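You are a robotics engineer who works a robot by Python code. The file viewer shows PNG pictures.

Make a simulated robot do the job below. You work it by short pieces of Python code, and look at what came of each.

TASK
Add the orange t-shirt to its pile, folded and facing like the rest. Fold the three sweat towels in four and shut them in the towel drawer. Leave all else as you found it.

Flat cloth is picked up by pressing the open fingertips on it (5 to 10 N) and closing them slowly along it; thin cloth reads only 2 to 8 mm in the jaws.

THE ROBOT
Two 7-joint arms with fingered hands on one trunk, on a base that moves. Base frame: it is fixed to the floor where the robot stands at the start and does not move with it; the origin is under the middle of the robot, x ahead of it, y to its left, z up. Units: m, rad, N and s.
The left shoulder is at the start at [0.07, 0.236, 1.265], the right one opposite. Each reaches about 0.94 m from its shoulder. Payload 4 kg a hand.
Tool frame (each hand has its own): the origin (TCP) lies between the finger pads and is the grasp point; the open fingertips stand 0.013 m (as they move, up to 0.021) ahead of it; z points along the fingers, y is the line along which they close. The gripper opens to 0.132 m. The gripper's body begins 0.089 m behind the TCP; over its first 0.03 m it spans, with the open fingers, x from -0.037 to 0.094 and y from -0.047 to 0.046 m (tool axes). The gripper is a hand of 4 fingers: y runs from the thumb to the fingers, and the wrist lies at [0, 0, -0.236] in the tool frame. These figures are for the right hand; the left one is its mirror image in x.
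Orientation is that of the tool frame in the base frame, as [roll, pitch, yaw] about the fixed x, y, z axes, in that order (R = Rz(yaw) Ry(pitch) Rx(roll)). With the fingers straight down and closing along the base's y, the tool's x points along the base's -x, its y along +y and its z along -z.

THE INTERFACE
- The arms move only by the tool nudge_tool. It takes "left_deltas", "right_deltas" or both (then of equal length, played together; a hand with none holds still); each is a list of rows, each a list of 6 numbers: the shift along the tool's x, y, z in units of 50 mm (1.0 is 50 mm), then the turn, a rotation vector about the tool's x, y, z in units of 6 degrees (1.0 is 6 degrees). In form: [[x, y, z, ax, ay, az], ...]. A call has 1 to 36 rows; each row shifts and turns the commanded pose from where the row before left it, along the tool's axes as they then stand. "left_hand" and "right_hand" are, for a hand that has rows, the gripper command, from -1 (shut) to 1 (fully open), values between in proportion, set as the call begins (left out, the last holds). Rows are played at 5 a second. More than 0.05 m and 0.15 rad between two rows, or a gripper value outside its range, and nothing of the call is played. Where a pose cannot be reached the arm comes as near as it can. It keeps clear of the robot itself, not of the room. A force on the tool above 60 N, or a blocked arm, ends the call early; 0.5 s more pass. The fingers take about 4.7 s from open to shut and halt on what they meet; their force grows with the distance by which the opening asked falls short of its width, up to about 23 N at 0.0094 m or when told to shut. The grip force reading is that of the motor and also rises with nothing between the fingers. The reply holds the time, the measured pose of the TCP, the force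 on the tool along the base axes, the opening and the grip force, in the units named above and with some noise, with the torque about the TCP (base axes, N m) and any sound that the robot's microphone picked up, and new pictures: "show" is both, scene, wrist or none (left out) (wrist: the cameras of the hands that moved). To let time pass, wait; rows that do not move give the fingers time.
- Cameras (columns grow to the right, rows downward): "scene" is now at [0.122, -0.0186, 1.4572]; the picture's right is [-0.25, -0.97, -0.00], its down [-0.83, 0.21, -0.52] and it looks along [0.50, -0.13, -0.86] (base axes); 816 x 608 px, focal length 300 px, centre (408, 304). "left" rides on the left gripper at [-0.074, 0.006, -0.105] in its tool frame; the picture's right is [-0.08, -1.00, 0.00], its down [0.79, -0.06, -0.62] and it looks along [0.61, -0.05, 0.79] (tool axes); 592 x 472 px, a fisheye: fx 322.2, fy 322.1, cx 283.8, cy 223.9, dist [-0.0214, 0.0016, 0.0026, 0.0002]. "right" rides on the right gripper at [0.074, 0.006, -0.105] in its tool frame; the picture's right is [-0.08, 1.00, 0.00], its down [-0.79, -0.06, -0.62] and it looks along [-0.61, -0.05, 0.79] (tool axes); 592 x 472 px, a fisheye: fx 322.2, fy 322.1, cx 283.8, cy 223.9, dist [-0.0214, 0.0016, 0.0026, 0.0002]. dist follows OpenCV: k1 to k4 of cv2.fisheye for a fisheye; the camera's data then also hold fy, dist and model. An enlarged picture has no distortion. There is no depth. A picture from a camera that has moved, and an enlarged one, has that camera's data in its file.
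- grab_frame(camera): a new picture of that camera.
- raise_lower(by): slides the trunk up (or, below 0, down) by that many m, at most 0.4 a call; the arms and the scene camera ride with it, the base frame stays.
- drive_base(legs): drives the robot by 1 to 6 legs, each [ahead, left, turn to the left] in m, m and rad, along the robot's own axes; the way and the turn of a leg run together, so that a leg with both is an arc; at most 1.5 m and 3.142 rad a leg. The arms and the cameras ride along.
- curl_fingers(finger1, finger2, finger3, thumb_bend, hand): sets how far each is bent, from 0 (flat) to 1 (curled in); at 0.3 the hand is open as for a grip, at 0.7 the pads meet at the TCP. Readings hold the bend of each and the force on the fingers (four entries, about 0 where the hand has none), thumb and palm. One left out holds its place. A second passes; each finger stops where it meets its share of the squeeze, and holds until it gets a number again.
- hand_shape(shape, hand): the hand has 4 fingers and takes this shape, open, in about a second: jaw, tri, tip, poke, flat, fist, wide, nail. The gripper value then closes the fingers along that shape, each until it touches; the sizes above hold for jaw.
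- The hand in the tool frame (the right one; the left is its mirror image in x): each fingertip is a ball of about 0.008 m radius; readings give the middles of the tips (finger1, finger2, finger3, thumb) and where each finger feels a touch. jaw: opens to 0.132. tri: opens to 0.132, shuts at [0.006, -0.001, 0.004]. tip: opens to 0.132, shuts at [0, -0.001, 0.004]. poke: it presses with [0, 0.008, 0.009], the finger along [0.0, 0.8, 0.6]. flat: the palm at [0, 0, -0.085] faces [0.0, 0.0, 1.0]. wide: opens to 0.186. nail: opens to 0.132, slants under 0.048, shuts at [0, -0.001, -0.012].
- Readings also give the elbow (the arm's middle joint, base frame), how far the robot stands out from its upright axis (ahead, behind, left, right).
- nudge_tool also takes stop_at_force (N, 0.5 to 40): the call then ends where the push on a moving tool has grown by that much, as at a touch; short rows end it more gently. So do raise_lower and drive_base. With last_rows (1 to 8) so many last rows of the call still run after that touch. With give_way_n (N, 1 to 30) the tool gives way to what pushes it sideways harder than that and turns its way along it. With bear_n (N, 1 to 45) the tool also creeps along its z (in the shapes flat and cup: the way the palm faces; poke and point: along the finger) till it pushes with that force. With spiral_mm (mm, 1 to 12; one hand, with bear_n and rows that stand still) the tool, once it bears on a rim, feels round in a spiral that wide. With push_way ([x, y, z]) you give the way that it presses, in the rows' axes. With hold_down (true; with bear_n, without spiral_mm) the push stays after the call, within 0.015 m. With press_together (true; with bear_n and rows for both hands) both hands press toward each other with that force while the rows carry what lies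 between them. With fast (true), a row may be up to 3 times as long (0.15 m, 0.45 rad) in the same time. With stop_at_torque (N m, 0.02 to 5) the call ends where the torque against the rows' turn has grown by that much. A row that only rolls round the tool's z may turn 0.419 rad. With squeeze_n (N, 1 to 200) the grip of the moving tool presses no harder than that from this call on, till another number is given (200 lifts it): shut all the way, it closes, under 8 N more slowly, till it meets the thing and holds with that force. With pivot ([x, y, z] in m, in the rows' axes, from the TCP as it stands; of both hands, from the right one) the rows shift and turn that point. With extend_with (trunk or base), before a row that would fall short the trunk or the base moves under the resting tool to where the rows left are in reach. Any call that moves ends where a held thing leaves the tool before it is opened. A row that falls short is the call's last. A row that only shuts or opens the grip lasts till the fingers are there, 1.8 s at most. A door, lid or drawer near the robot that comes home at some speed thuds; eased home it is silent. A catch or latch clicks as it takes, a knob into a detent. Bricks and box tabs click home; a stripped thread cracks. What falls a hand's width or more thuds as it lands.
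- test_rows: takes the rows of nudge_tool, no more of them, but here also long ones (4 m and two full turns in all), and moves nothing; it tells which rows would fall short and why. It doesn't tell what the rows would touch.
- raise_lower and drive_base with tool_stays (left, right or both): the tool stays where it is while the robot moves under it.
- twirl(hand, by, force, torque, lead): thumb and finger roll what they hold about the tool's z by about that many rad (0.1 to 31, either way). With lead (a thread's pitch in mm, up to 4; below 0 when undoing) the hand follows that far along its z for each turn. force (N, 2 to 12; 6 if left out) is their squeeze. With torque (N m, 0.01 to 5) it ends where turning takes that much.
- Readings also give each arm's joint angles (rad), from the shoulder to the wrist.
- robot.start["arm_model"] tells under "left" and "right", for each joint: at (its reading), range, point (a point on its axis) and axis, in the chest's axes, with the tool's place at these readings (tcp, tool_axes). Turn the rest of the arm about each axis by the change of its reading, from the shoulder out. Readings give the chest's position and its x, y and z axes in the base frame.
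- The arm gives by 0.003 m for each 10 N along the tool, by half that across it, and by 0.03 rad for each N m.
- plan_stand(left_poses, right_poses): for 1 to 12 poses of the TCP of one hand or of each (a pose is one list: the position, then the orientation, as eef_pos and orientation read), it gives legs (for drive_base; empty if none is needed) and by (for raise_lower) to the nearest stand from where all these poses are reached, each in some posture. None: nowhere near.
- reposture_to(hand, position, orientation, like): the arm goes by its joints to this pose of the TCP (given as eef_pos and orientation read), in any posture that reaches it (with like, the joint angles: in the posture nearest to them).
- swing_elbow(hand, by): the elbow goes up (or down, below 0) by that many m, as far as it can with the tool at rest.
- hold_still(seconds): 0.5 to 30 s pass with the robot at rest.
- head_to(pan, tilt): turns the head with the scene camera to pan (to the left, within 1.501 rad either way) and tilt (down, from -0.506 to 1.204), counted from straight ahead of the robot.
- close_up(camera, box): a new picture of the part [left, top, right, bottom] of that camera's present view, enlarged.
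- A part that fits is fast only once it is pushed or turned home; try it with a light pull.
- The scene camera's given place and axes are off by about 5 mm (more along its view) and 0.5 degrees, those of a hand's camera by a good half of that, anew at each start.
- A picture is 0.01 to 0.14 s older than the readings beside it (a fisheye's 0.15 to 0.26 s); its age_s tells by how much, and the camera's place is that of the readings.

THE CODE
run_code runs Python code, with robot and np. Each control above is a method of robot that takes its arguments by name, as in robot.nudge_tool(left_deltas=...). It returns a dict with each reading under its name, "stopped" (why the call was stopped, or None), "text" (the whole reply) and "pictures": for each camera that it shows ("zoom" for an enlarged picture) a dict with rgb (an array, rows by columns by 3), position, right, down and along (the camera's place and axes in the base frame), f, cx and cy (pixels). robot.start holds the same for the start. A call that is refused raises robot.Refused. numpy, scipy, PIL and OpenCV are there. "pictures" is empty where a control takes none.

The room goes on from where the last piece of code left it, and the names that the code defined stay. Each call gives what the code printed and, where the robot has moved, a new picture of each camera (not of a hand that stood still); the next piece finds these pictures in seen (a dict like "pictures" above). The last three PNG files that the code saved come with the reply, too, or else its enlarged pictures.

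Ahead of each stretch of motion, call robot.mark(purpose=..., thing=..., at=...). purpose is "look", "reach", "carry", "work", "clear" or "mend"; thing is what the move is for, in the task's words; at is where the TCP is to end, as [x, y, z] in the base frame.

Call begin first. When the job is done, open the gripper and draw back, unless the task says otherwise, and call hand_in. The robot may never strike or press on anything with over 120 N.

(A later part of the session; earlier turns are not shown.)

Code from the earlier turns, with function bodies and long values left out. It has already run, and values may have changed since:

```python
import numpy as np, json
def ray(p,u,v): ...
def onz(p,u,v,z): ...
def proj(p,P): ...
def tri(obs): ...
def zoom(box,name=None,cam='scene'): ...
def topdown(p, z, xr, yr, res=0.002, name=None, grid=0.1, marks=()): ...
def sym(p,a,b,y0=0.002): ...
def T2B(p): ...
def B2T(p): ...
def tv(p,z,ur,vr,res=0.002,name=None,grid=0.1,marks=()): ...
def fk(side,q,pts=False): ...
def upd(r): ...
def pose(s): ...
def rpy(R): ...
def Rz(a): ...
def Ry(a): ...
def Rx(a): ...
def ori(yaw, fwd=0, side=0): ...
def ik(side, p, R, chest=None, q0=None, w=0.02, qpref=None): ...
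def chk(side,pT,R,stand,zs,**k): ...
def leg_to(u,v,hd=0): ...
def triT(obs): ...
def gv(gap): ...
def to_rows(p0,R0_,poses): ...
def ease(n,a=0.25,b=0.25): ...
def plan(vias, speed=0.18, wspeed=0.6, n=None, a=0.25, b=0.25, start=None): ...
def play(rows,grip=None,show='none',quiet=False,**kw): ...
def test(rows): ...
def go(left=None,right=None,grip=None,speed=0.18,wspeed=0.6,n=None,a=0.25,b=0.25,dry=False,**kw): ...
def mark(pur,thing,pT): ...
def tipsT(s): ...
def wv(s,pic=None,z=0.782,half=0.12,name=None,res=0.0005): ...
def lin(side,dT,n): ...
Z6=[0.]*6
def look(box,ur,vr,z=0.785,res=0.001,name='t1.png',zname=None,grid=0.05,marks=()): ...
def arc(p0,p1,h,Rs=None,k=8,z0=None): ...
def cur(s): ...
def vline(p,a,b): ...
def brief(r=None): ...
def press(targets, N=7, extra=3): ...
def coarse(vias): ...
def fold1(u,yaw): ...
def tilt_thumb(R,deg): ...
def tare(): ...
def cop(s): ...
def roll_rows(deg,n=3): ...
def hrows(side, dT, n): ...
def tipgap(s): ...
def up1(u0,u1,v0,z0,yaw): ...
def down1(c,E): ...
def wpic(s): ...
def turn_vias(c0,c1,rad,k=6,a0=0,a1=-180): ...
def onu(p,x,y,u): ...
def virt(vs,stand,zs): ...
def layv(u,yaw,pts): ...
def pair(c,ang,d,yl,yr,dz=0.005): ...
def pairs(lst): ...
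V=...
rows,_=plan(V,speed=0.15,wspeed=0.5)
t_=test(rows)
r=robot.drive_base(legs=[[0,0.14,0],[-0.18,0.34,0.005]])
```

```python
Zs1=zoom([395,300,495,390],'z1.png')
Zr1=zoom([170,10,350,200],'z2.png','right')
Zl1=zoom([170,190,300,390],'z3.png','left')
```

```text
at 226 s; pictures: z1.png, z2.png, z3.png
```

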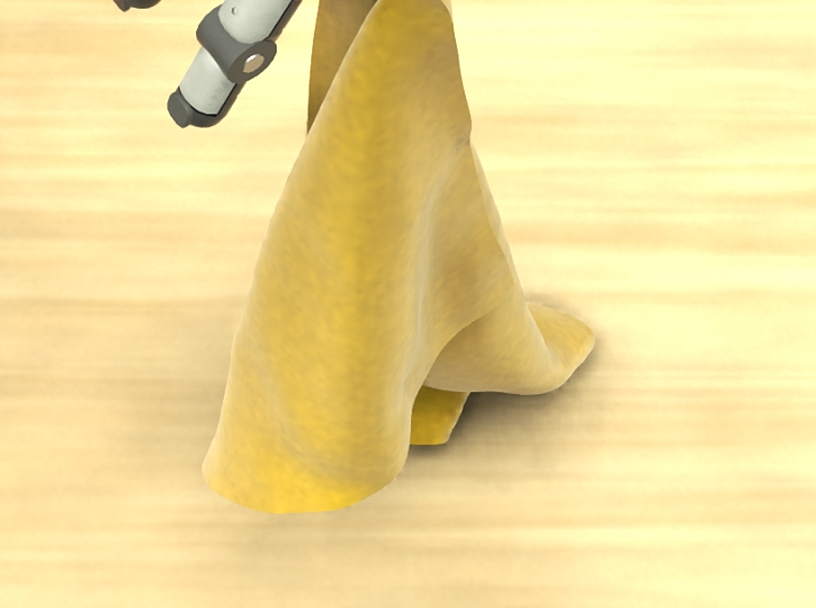

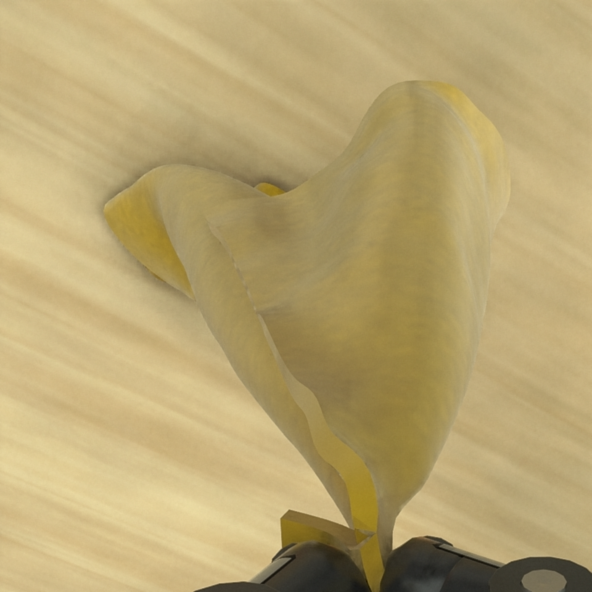

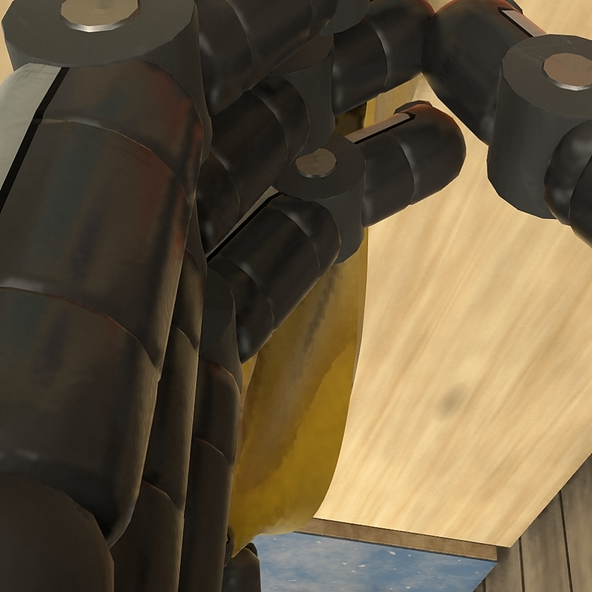

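```python
print('A',triT([(Zs1,513,295),(Zr1,208,222)]),'D',triT([(Zs1,596,340),(Zr1,104,208)]))
mark('reach','yellow sweat towel',[0.95,-0.88,0.93])
rows,_=plan({'left':[([0.93,-0.72,1.08],ori(-175,0,-20)),([0.94,-0.75,0.96],ori(-180,0,-42))]},n=15)
t_=test(rows)
if 'every row is in reach' in t_['text']:
    r=play(rows,grip={'left':0.08})
    Zl2=zoom([130,40,440,400],'z1.png','left')
```

```text
A (array([ 0.9403, -0.9837,  0.9035]), array([0.0034, 0.0034])) D (array([ 0.9945, -1.0545,  0.7554]), array([0.0065, 0.0065]))
TEST 15 rows: every row is in reach
left fingertips at the last pose, as now bent (base frame): [[1.023, -0.607, 0.942], [1.019, -0.626, 0.956], [1.027, -0.641, 0.973], [1.033, -0.622, 0.959]]
l T [ 0.938 -0.748  0.961] yaw -180 z [ 0.   -0.67 -0.74] F [ 0.1 -0.4 -0.3] gap 0.079 gf 0.1 ff [0.0, 0.1, 0.0, 0.0] elb [ 0.76 -0.4   1.38] q [ 1.39  0.69 -2.14  1.54 -0.32  0.35 -0.65]
r T [ 0.918 -0.915  1.191] yaw 121 z [-0. -0. -1.] F [ 0.1  0.4 -0.3] gap 0.0037 gf 23.1 ff [0.0, 0.0, 0.0, 0.0] elb [ 0.79 -1.17  1.58] q [ 2.    0.37 -1.97  1.83 -1.24  0.33  0.89]
base T [ 0.414 -0.831] hd 0.2 chest z 1.4522 t 229.6
at 230 s; pictures: scene, left, z1.png
```

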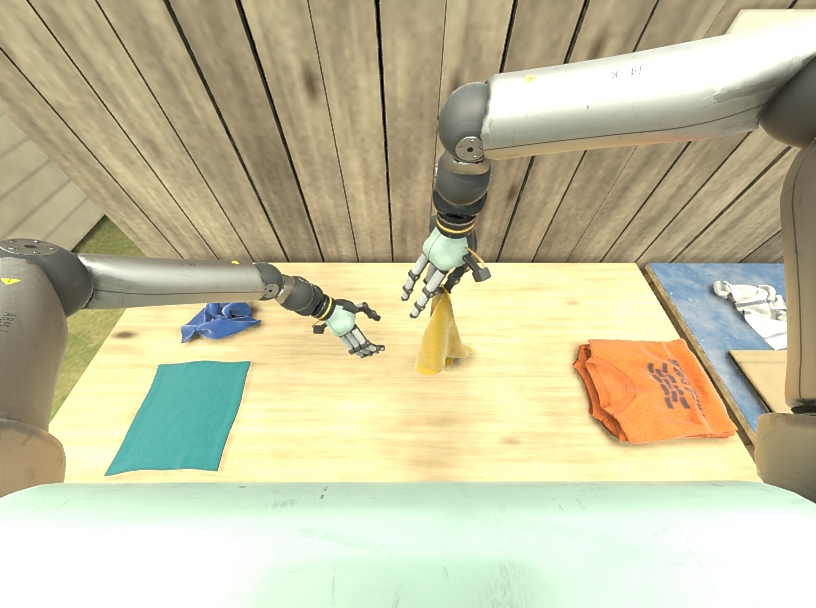

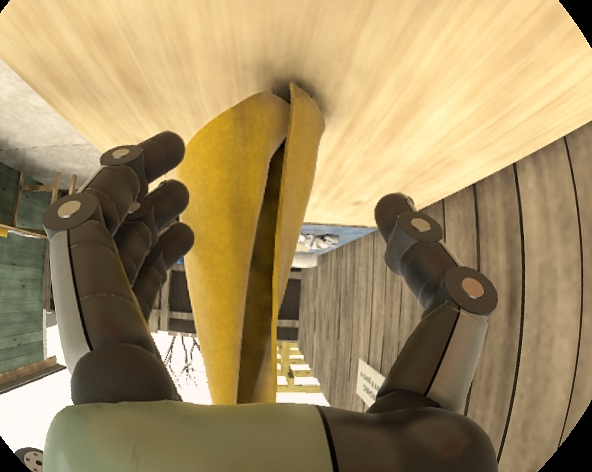

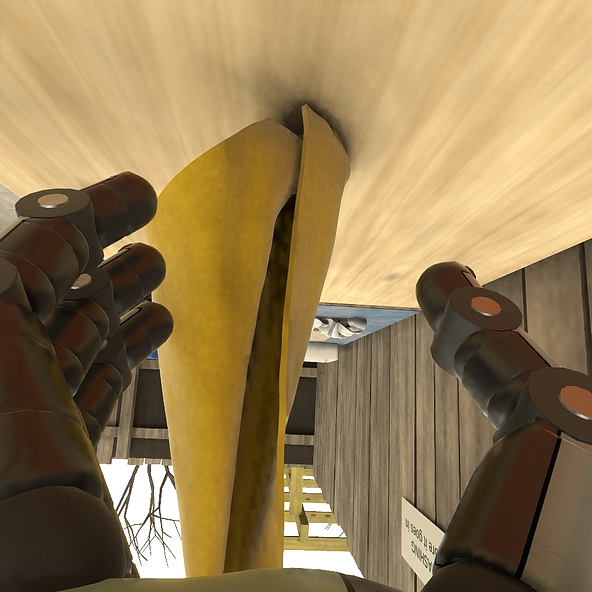

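```python
pR=cur('right')
for z in(0.93,0.91,0.89,0.87,0.85,0.83,0.80):
    X=B2T(onz(Zl2,304,105,z)); print(z,X.round(3),'dist to pinch %.3f'%np.linalg.norm(X-pR),'scene px',proj(Zs1,T2B(X)).round(0),'prev left',proj(Zl1,T2B(X)).round(0))
```

```text
0.93 [ 0.937 -0.706  0.93 ] dist to pinch 0.335 scene px [[-158.  275.]] prev left [[ 485. -301.]]
0.91 [ 0.938 -0.734  0.91 ] dist to pinch 0.335 scene px [[-83. 296.]] prev left [[ 465. -246.]]
0.89 [ 0.939 -0.762  0.89 ] dist to pinch 0.338 scene px [[-11. 315.]] prev left [[ 447. -200.]]
0.87 [ 0.941 -0.79   0.87 ] dist to pinch 0.345 scene px [[ 58. 333.]] prev left [[ 433. -160.]]
0.85 [ 0.942 -0.819  0.85 ] dist to pinch 0.355 scene px [[124. 351.]] prev left [[ 420. -127.]]
0.83 [ 0.944 -0.847  0.83 ] dist to pinch 0.368 scene px [[188. 369.]] prev left [[409. -97.]]
0.8 [ 0.946 -0.889  0.8  ] dist to pinch 0.393 scene px [[280. 393.]] prev left [[395. -60.]]
at 230 s; pictures: none, as the robot has not moved
```

```python
Zs2=zoom([395,290,495,390],'z1.png'); Zr2=zoom([170,10,350,200],None,'right'); Zl3=zoom([225,55,365,205],'z2.png','left')
print('cam',B2T(Zl2['position']).round(3))
for uv in[(445,443),(596,340),(555,390),(290,513),(205,470)]:
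    print(uv,[B2T(onz(Zs1,*uv,z)).round(3) for z in(0.79,0.85,0.9)])
for uv in[(304,105),(350,165),(268,120),(160,195)]:
    print('L',uv,[B2T(onz(Zl2,*uv,z)).round(3) for z in(0.79,0.83,0.87)])
print(triT([(Zs1,205,470),(Zr1,508,170)]),triT([(Zs1,340,508),(Zr1,415,82)]))
```

```text
cam [ 0.932 -0.622  0.99 ]
(445, 443) [array([ 0.926, -0.964,  0.79 ]), array([ 0.899, -0.955,  0.85 ]), array([ 0.877, -0.947,  0.9  ])]
(596, 340) [array([ 0.977, -1.04 ,  0.79 ]), array([ 0.947, -1.025,  0.85 ]), array([ 0.922, -1.013,  0.9  ])]
(555, 390) [array([ 0.952, -1.017,  0.79 ]), array([ 0.924, -1.004,  0.85 ]), array([ 0.9  , -0.994,  0.9  ])]
(290, 513) [array([ 0.892, -0.892,  0.79 ]), array([ 0.868, -0.888,  0.85 ]), array([ 0.848, -0.885,  0.9  ])]
(205, 470) [array([ 0.913, -0.855,  0.79 ]), array([ 0.887, -0.853,  0.85 ]), array([ 0.866, -0.852,  0.9  ])]
L (304, 105) [array([ 0.947, -0.903,  0.79 ]), array([ 0.944, -0.847,  0.83 ]), array([ 0.941, -0.79 ,  0.87 ])]
L (350, 165) [array([ 0.997, -0.985,  0.79 ]), array([ 0.984, -0.912,  0.83 ]), array([ 0.971, -0.839,  0.87 ])]
L (268, 120) [array([ 0.92 , -0.925,  0.79 ]), array([ 0.922, -0.864,  0.83 ]), array([ 0.925, -0.804,  0.87 ])]
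L (160, 195) [array([ 0.796, -1.085,  0.79 ]), array([ 0.823, -0.993,  0.83 ]), array([ 0.851, -0.9  ,  0.87 ])]
(array([ 0.8674, -0.8625,  0.8822]), array([0.0118, 0.0118])) (array([ 0.8563, -0.9165,  0.8752]), array([0.0107, 0.0107]))
at 230 s; pictures: z1.png, z2.png
```

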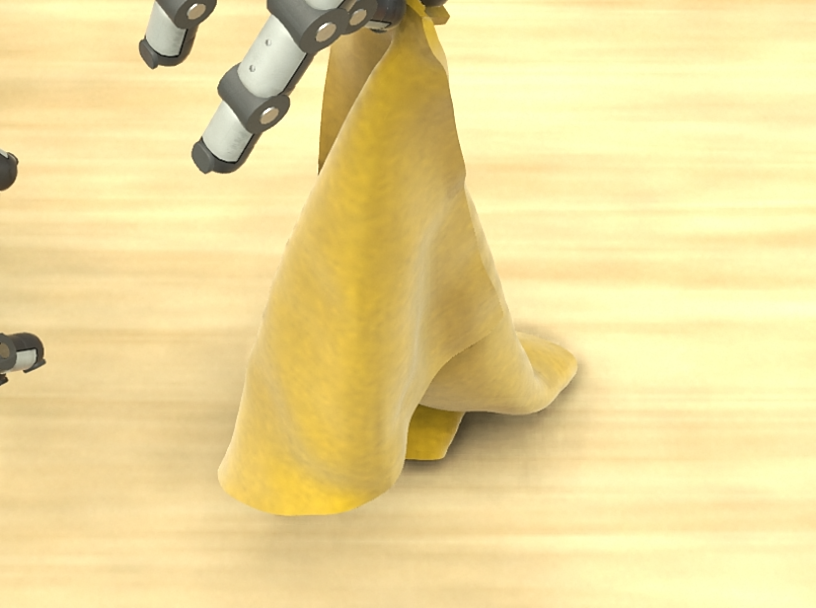

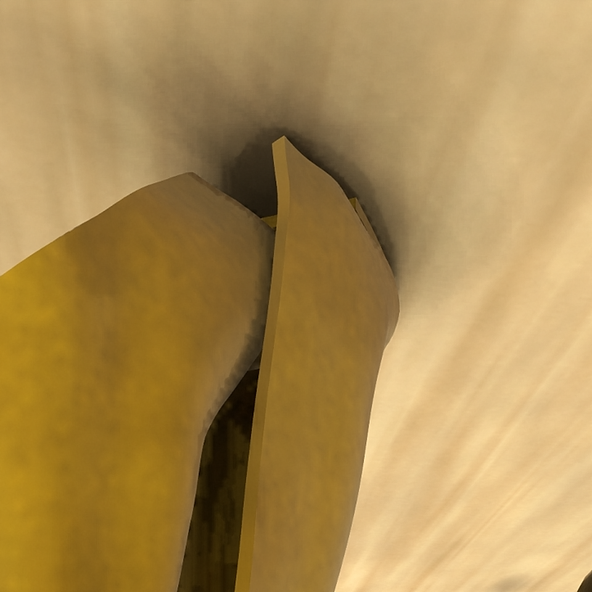

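```python
rows,_=plan({'left':[([0.948,-0.835,0.875],ori(-180,0,-45))]},n=9)
t_=test(rows)
if 'every row is in reach' in t_['text']:
    r=play(rows,grip={'left':0.036})
    Zl4=zoom([170,40,410,300],'z1.png','left')
```

```text
TEST 9 rows: every row is in reach
left fingertips at the last pose, as now bent (base frame): [[0.998, -0.7, 0.855], [1.0, -0.717, 0.871], [1.002, -0.732, 0.888], [1.097, -0.703, 0.872]]
l T [ 0.947 -0.836  0.875] yaw 180 z [-0.   -0.71 -0.7 ] F [-0.1 -0.5 -0.3] gap 0.0356 gf 0.0 ff [0.0, 0.0, 0.0, 0.0] elb [ 0.78 -0.48  1.3 ] q [ 1.14  0.41 -2.08  1.19 -0.2   0.39 -0.67]
r T [ 0.918 -0.915  1.191] yaw 121 z [-0. -0. -1.] F [-0.1  0.3 -0.3] gap 0.0037 gf 23.1 ff [0.0, 0.0, 0.1, 0.0] elb [ 0.79 -1.17  1.58] q [ 2.    0.37 -1.97  1.83 -1.24  0.33  0.89]
base T [ 0.414 -0.831] hd 0.2 chest z 1.4522 t 231.9
at 232 s; pictures: scene, left, z1.png
```

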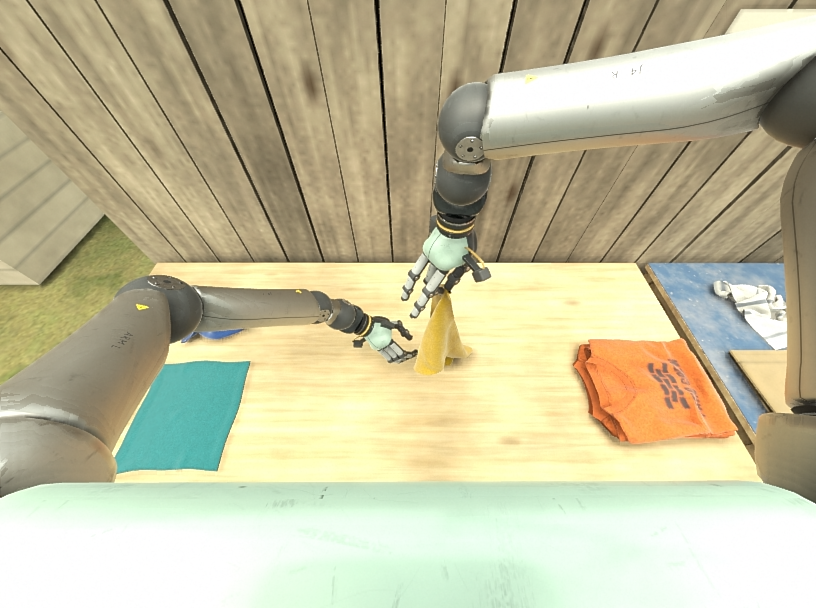

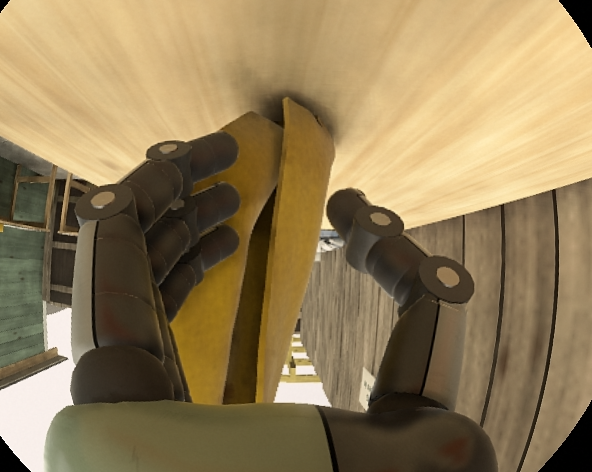

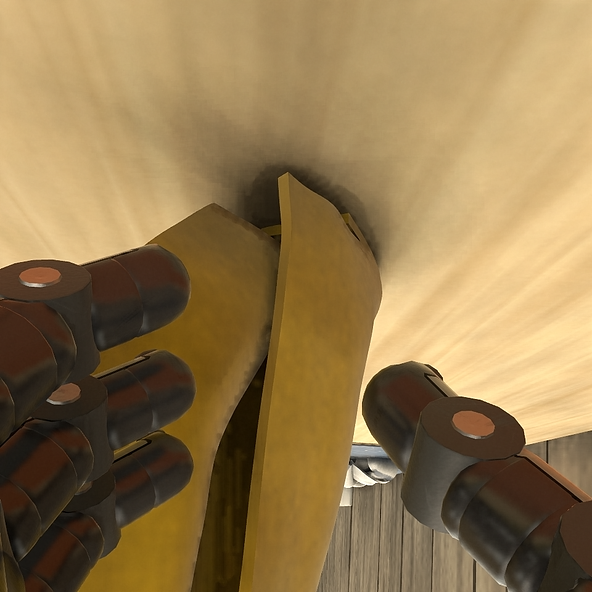

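```python
print('C',triT([(Zl3,282,136),(Zl4,285,172)]))
print('lobe',triT([(Zl3,191,172),(Zl4,215,204)]))
print(B2T(Zl4['position']).round(3),[B2T(onz(Zl4,285,172,z)).round(3) for z in(0.79,0.80,0.82)])
```

```text
C (array([ 0.9477, -0.9128,  0.782 ]), array([0.0002, 0.0002]))
lobe (array([ 0.9225, -0.9214,  0.7907]), array([0.0009, 0.0009]))
[ 0.942 -0.708  0.896] [array([ 0.947, -0.898,  0.79 ]), array([ 0.947, -0.88 ,  0.8  ]), array([ 0.946, -0.845,  0.82 ])]
at 232 s; pictures: none, as the robot has not moved
```

```python
V={'left':[([0.954,-0.885,0.83],None),([0.954,-0.922,0.816],None)],'right':[([0.918,-0.915,1.196],None),([0.918,-0.915,1.203],None)]}
r=go(**V,speed=0.08,grip={'left':0.028})
zoom([170,60,410,320],'z1.png','left');
```

```text
l T [ 0.954 -0.92   0.815] yaw 180 z [-0.01 -0.71 -0.7 ] F [ 0.1 -0.4  0. ] gap 0.0266 gf 0.0 ff [0.0, 0.0, 0.0, 0.1] elb [ 0.77 -0.59  1.25] q [ 0.98  0.09 -2.06  0.75 -0.19  0.48 -0.66]
r T [ 0.918 -0.915  1.203] yaw 121 z [-0.01 -0.   -1.  ] F [-0.2  0.3 -0.5] gap 0.0037 gf 22.8 ff [0.0, 0.1, 0.0, 0.0] elb [ 0.79 -1.16  1.6 ] q [ 2.06  0.35 -2.02  1.83 -1.19  0.38  0.9 ]
base T [ 0.414 -0.831] hd 0.2 chest z 1.4525 t 234.8
at 236 s; pictures: scene, right, left, z1.png
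```

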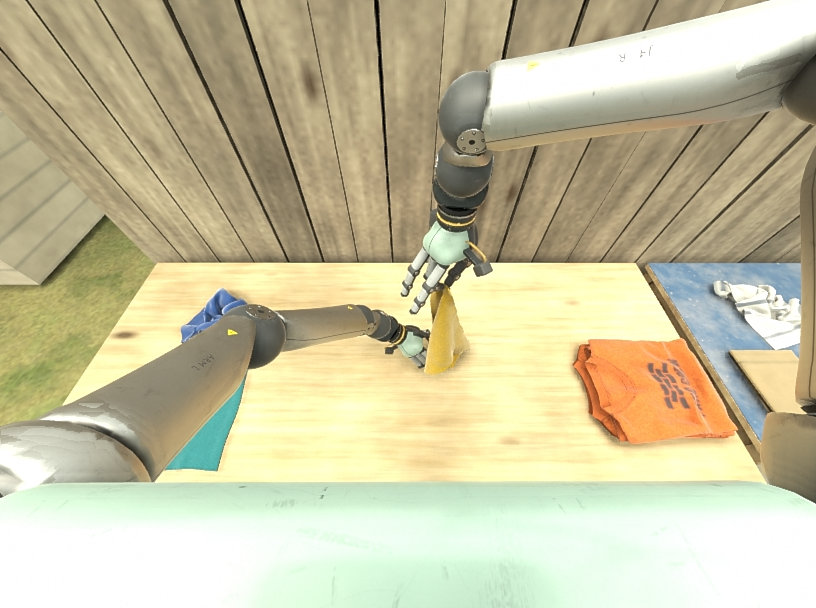

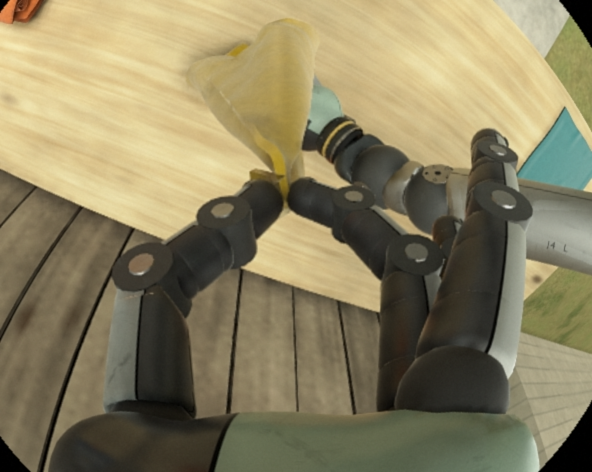

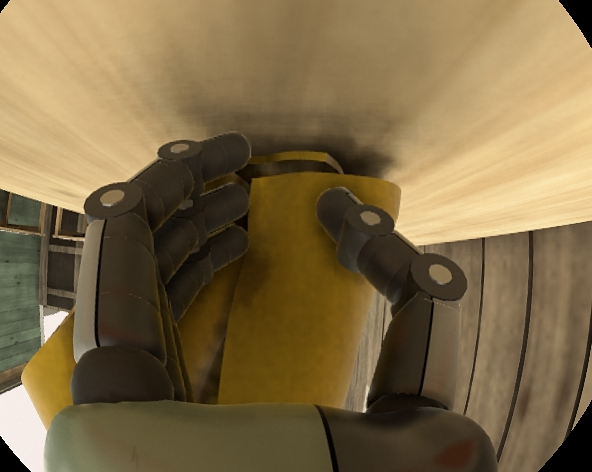

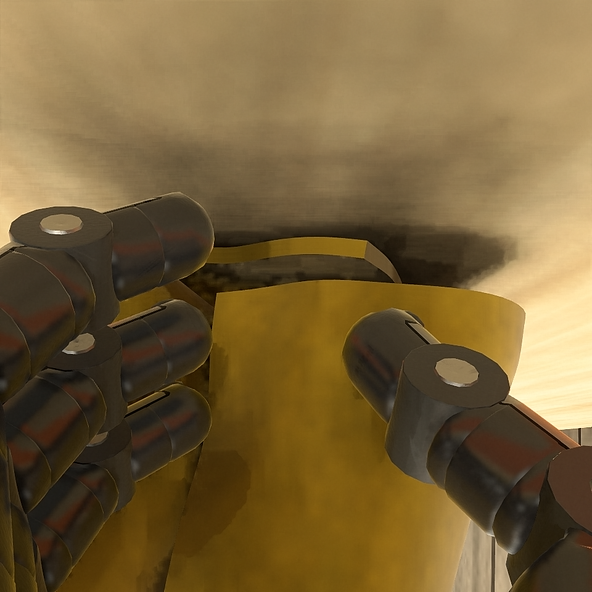

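```python
Zl5=zoom([170,60,410,320],None,'left')
r=go(left=[([0.947,-0.926,0.816],None),([0.946,-0.942,0.817],None)],speed=0.05)
Zl6=zoom([170,60,410,320],'z1.png','left');
```

```text
l T [ 0.947 -0.942  0.818] yaw 180 z [-0.01 -0.71 -0.7 ] F [ 0.1 -0.4  0. ] gap 0.0266 gf 0.1 ff [0.0, 0.1, 0.0, 0.0] elb [ 0.77 -0.6   1.25] q [ 0.98  0.07 -2.05  0.76 -0.2   0.44 -0.65]
r T [ 0.918 -0.916  1.203] yaw 121 z [-0.01 -0.   -1.  ] F [-0.1  0.4 -0.4] gap 0.0037 gf 22.9 ff [0.1, 0.0, 0.0, 0.0] elb [ 0.79 -1.16  1.6 ] q [ 2.06  0.35 -2.02  1.83 -1.19  0.38  0.9 ]
base T [ 0.414 -0.831] hd 0.2 chest z 1.4525 t 236.9
at 238 s; pictures: scene, left, z1.png
```

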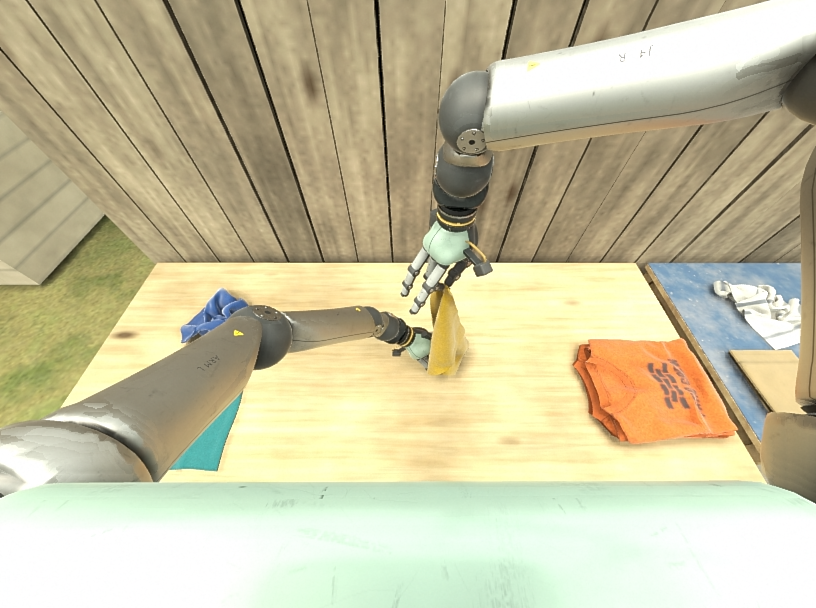

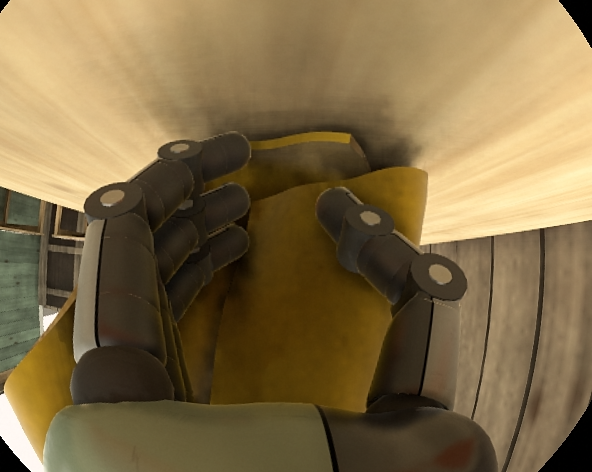

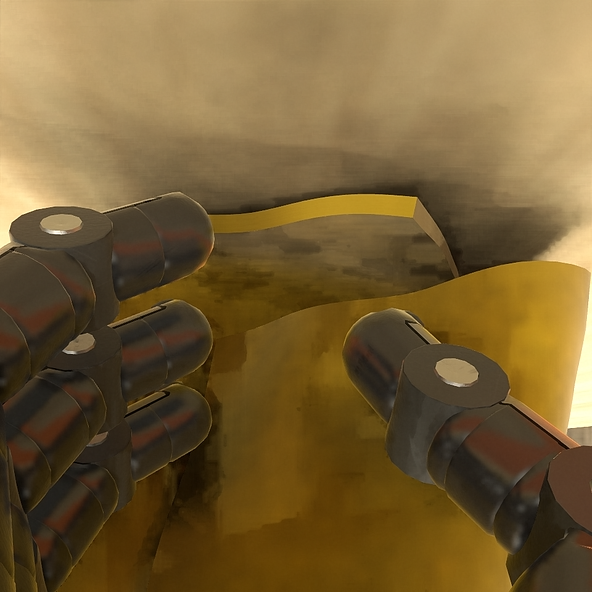

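```python
mark('mend','yellow sweat towel',[0.95,-0.85,0.85])
r=go(left=[([0.95,-0.85,0.845],None)],speed=0.1,grip={'left':0.045})
robot.hold_still(seconds=0.6)
Zl7=zoom([130,40,440,400],'z1.png','left'); Zs3=zoom([385,280,505,390],'z2.png');
```

```text
l T [ 0.95  -0.849  0.846] yaw 180 z [-0.01 -0.71 -0.7 ] F [ 0.2 -0.5 -0.3] gap 0.0438 gf 0.0 ff [0.0, 0.0, 0.0, 0.1] elb [ 0.78 -0.51  1.28] q [ 1.08  0.32 -2.09  1.04 -0.18  0.44 -0.67]
r T [ 0.918 -0.915  1.203] yaw 121 z [-0.01 -0.   -1.  ] F [-0.2  0.3 -0.5] gap 0.0037 gf 23.3 ff [0.1, 0.0, 0.1, 0.0] elb [ 0.79 -1.16  1.6 ] q [ 2.06  0.35 -2.02  1.83 -1.19  0.38  0.9 ]
base T [ 0.414 -0.831] hd 0.2 chest z 1.4531 t 240.0
at 241 s; pictures: scene, left, z1.png, z2.png
```

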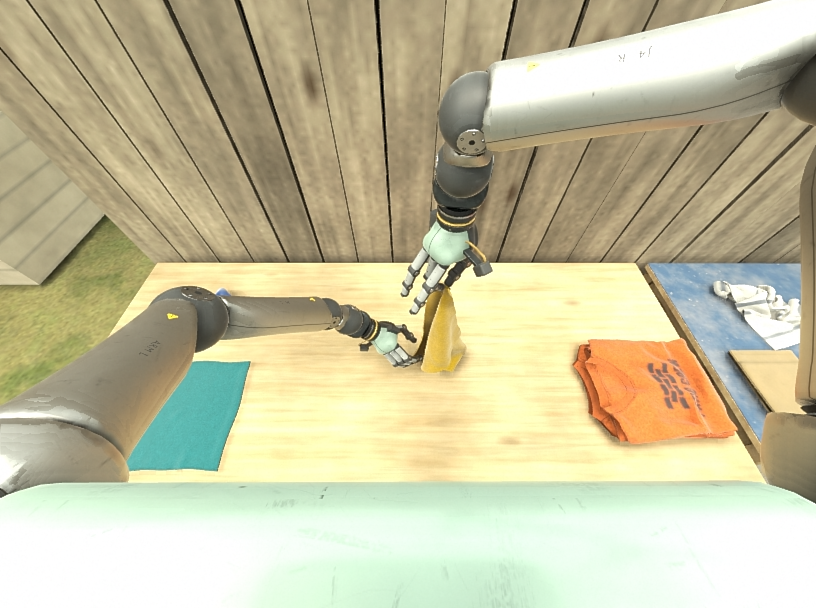

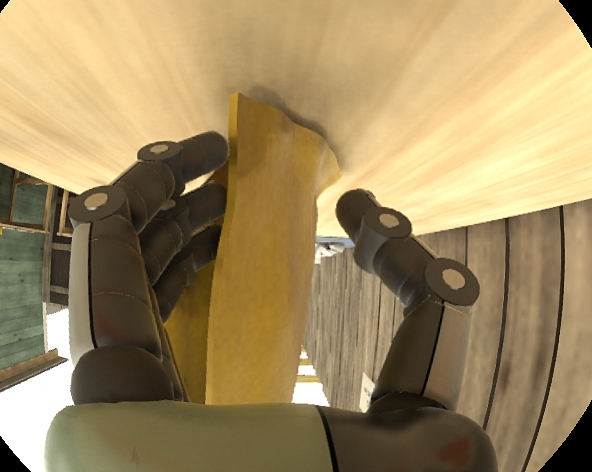

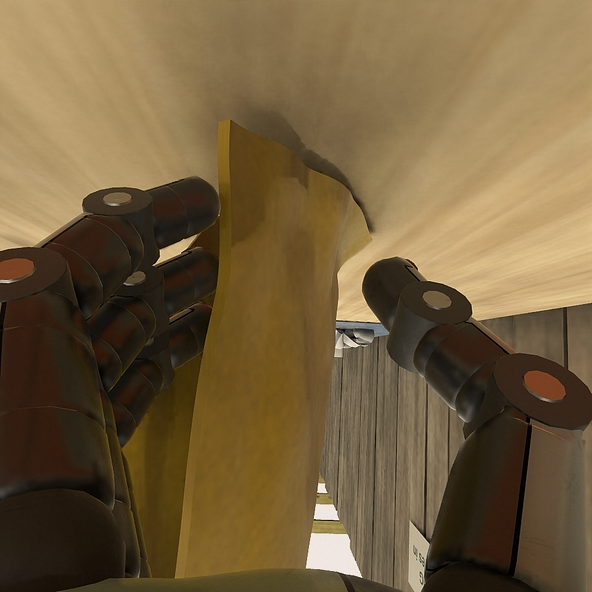

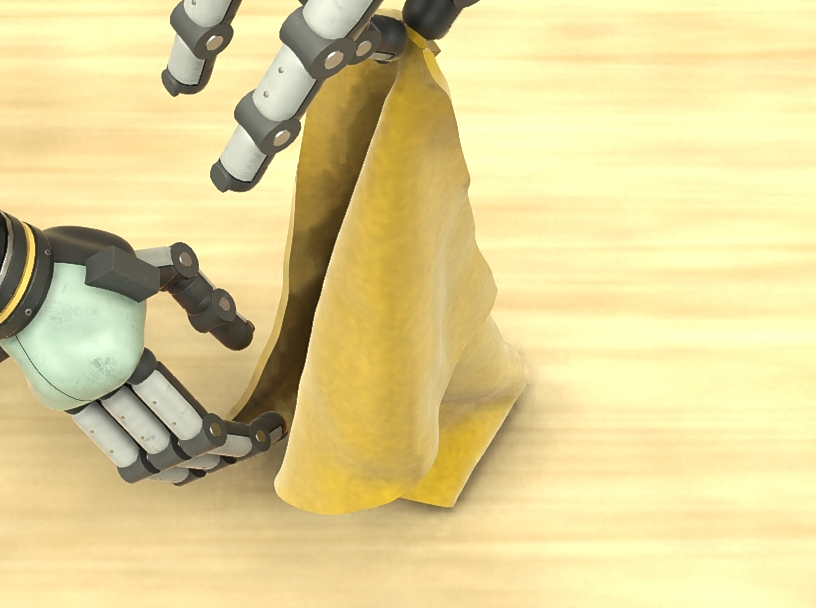

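```python
mark('reach','yellow sweat towel',[0.945,-0.853,0.843])
r=play({'left':lin('left',[-0.006,-0.005,-0.003],4)+[Z6]*9},grip={'left':0.0})
print(tipgap('left'))
zoom([130,40,440,400],'z1.png','left'); zoom([385,280,505,390],'z2.png');
```

```text
l T [ 0.944 -0.854  0.843] yaw 180 z [-0.01 -0.71 -0.7 ] F [ 0.1 -0.6  0.3] gap 0.0 gf 23.1 ff [0.0, 0.0, 0.0, 0.0] elb [ 0.78 -0.51  1.28] q [ 1.08  0.32 -2.09  1.05 -0.17  0.42 -0.67]
r T [ 0.918 -0.915  1.203] yaw 121 z [-0. -0. -1.] F [ 0.1  0.5 -0.9] gap 0.0037 gf 22.6 ff [0.0, 0.0, 0.1, 0.1] elb [ 0.79 -1.16  1.6 ] q [ 2.06  0.35 -2.02  1.83 -1.19  0.38  0.9 ]
base T [ 0.414 -0.831] hd 0.2 chest z 1.4531 t 243.6
0.0152
at 244 s; pictures: scene, left, z1.png, z2.png
```

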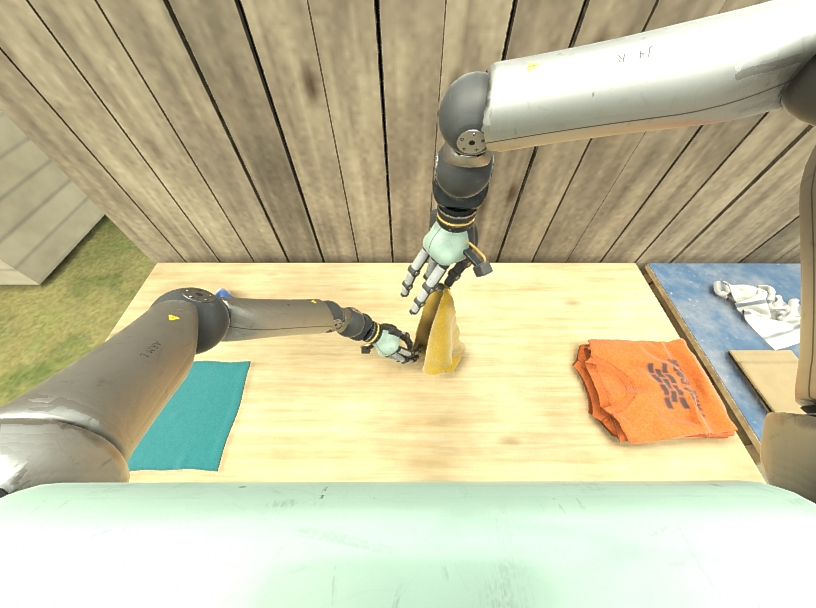

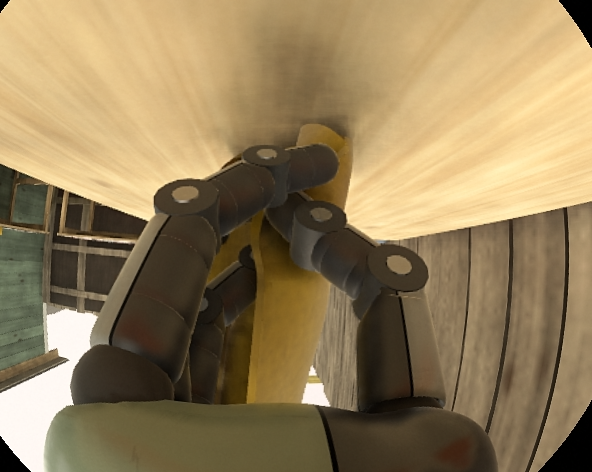

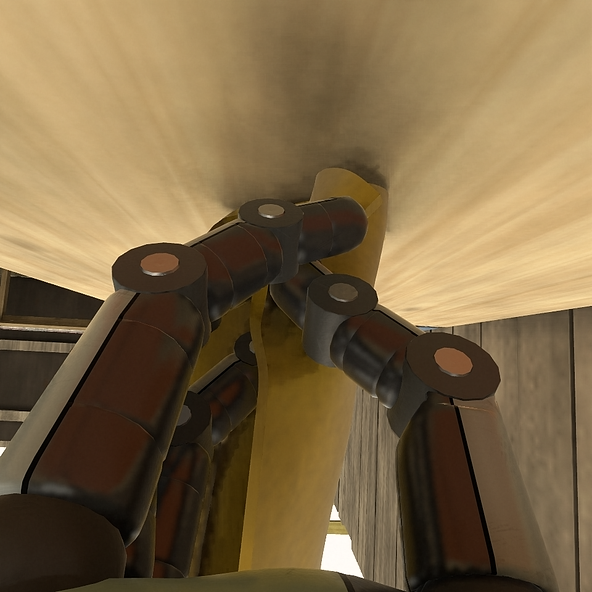

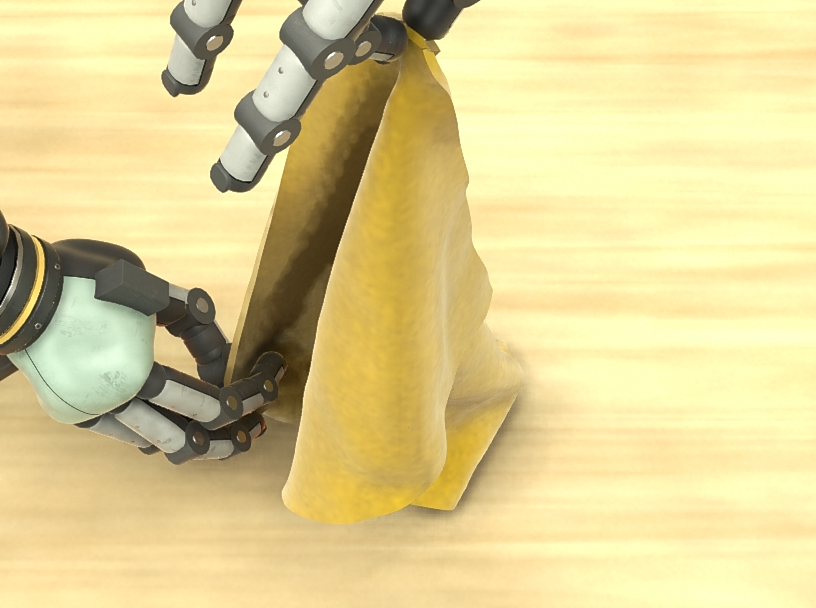

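```python
mark('work','yellow sweat towel',[0.92,-0.655,1.10])
V={'left':[([0.94,-0.78,0.885],ori(-180,0,-32)),([0.93,-0.69,0.99],ori(-180,0,-12)),([0.92,-0.657,1.10],ori(-180,0,5))],
   'right':[([0.918,-0.93,1.19],ori(135)),([0.92,-0.975,1.155],ori(157)),([0.92,-1.003,1.105],ori(177))]}
rows,out=plan(V,speed=0.15)
print(np.round([np.linalg.norm(a[0]-b[0]) for a,b in zip(out['left'],out['right'])],3))
t_=test(rows)
if 'every row is in reach' in t_['text']:
    r=play(rows); print(tipgap('left'),tipgap('right')); Zs4=zoom([290,280,530,420],'z1.png')
```

```text
[0.364 0.36  0.353 0.345 0.338 0.332 0.329 0.329 0.329 0.33  0.332 0.336
 0.34  0.344 0.346]
TEST 15 rows: every row is in reach
left fingertips at the last pose, as now bent (base frame): [[1.004, -0.51, 1.101], [0.983, -0.536, 1.092], [1.009, -0.556, 1.097], [0.998, -0.534, 1.096]]
right fingertips at the last pose, as now bent (base frame): [[0.957, -0.907, 1.105], [1.031, -0.878, 1.1], [0.962, -0.86, 1.101], [1.049, -0.877, 1.103]]
l T [ 0.92  -0.657  1.1  ] yaw 180 z [-0.    0.09 -1.  ] F [ 0.4 -0.8 -0.3] gap 0.0 gf 23.1 ff [0.1, 0.0, 0.0, 0.0] elb [ 0.79 -0.46  1.55] q [ 1.92  0.46 -2.2   1.86 -1.13  0.15 -0.24]
r T [ 0.92  -1.004  1.105] yaw 177 z [-0.  0. -1.] F [-0.1  0.8  0. ] gap 0.0037 gf 23.3 ff [0.1, 0.1, 0.0, 0.1] elb [ 0.78 -1.22  1.56] q [ 1.96  0.51 -2.24  1.88 -1.03  0.19 -0.21]
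base T [ 0.414 -0.831] hd 0.2 chest z 1.4533 t 247.5
0.0159 0.0188
at 248 s; pictures: scene, right, left, z1.png
```

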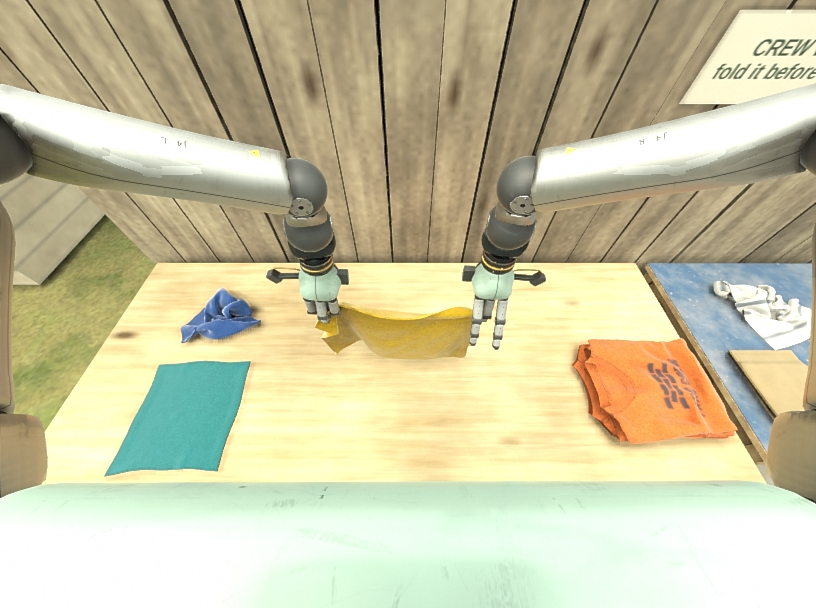

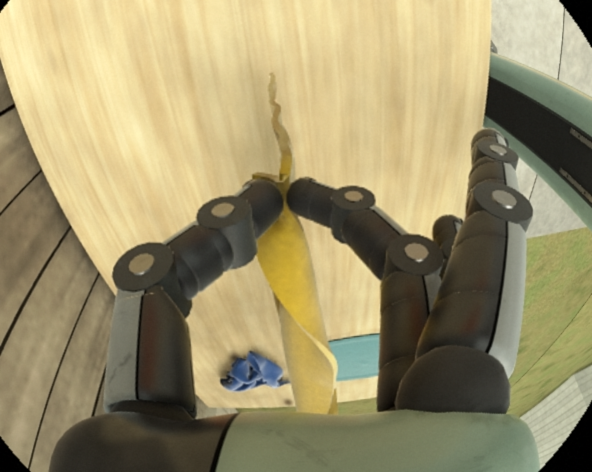

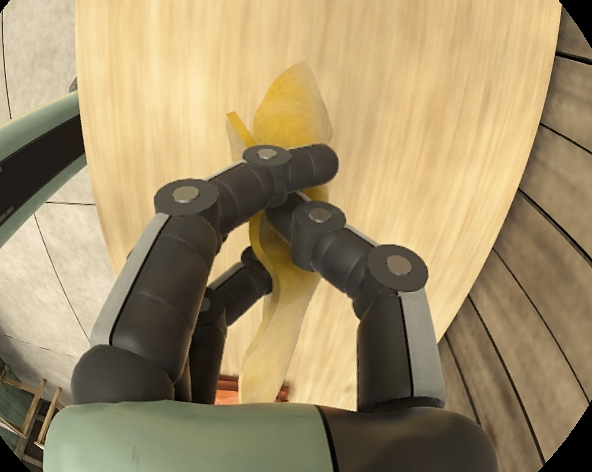

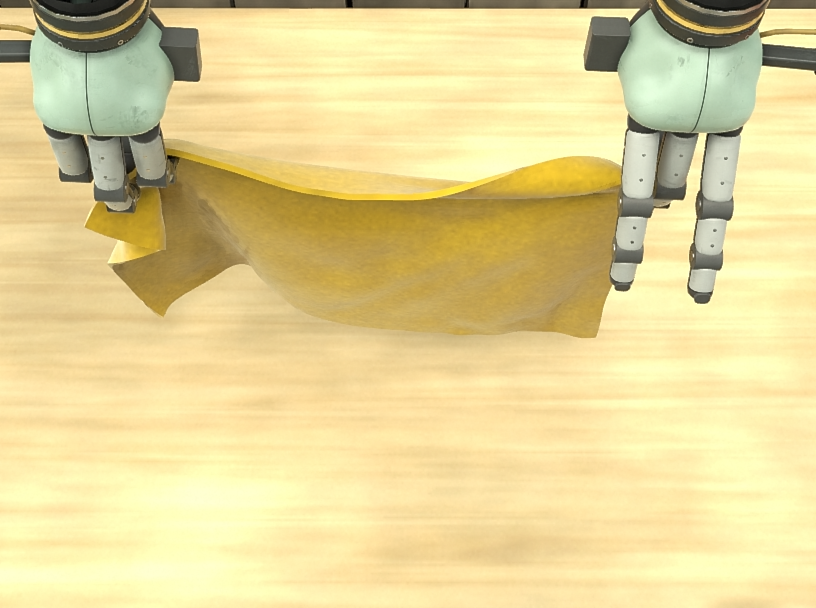

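```python
print([onu(Zs4,*q,0.925).round(3) for q in[(598,336),(400,330),(163,317)]])
def two(pts,vL,vR,RL,RR,dz=0.005): return {'left':[([u,vL,z],RL) for u,z in pts],'right':[([u,vR,z+dz],RR) for u,z in pts]}
vL,vR=-0.650,-1.012
V=two([(0.935,1.075),(0.915,1.04),(0.865,1.0),(0.79,0.945),(0.725,0.885)],vL,vR,ori(-180,0,22),ori(177))
rows,_=plan(V,speed=0.11)
t_=test(rows)
if 'every row is in reach' in t_['text']:
    r=play(rows); print(tipgap('left'),tipgap('right'))
    look(None,(0.62,1.05),(-1.12,-0.52),z=0.785,res=0.0007,zname='z1.png')
```

```text
[array([ 0.925, -1.004,  0.835]), array([ 0.925, -0.832,  0.848]), array([ 0.925, -0.634,  0.874])]
TEST 20 rows: every row is in reach
left fingertips at the last pose, as now bent (base frame): [[0.811, -0.53, 0.893], [0.789, -0.552, 0.878], [0.816, -0.572, 0.876], [0.804, -0.552, 0.883]]
right fingertips at the last pose, as now bent (base frame): [[0.766, -0.941, 0.888], [0.84, -0.912, 0.884], [0.77, -0.894, 0.884], [0.858, -0.911, 0.886]]
l T [ 0.725 -0.651  0.884] yaw -180 z [ 0.    0.38 -0.93] F [ 0.6 -1.3 -0.2] gap 0.0 gf 22.8 ff [0.0, 0.1, 0.1, 0.1] elb [ 0.82 -0.58  1.36] q [ 1.36  0.11 -2.39  1.87 -1.22 -0.36  0.27]
r T [ 0.725 -1.012  0.888] yaw 177 z [ 0.  0. -1.] F [-0.1  1.7 -0.2] gap 0.0037 gf 23.1 ff [0.0, 0.1, 0.1, 0.0] elb [ 0.76 -1.25  1.36] q [ 1.3   0.63 -2.23  2.06 -0.9  -0.56 -0.21]
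base T [ 0.414 -0.831] hd 0.2 chest z 1.4543 t 254.9
0.0159 0.0188
at 255 s; pictures: scene, right, left, z1.png, t1.png
```

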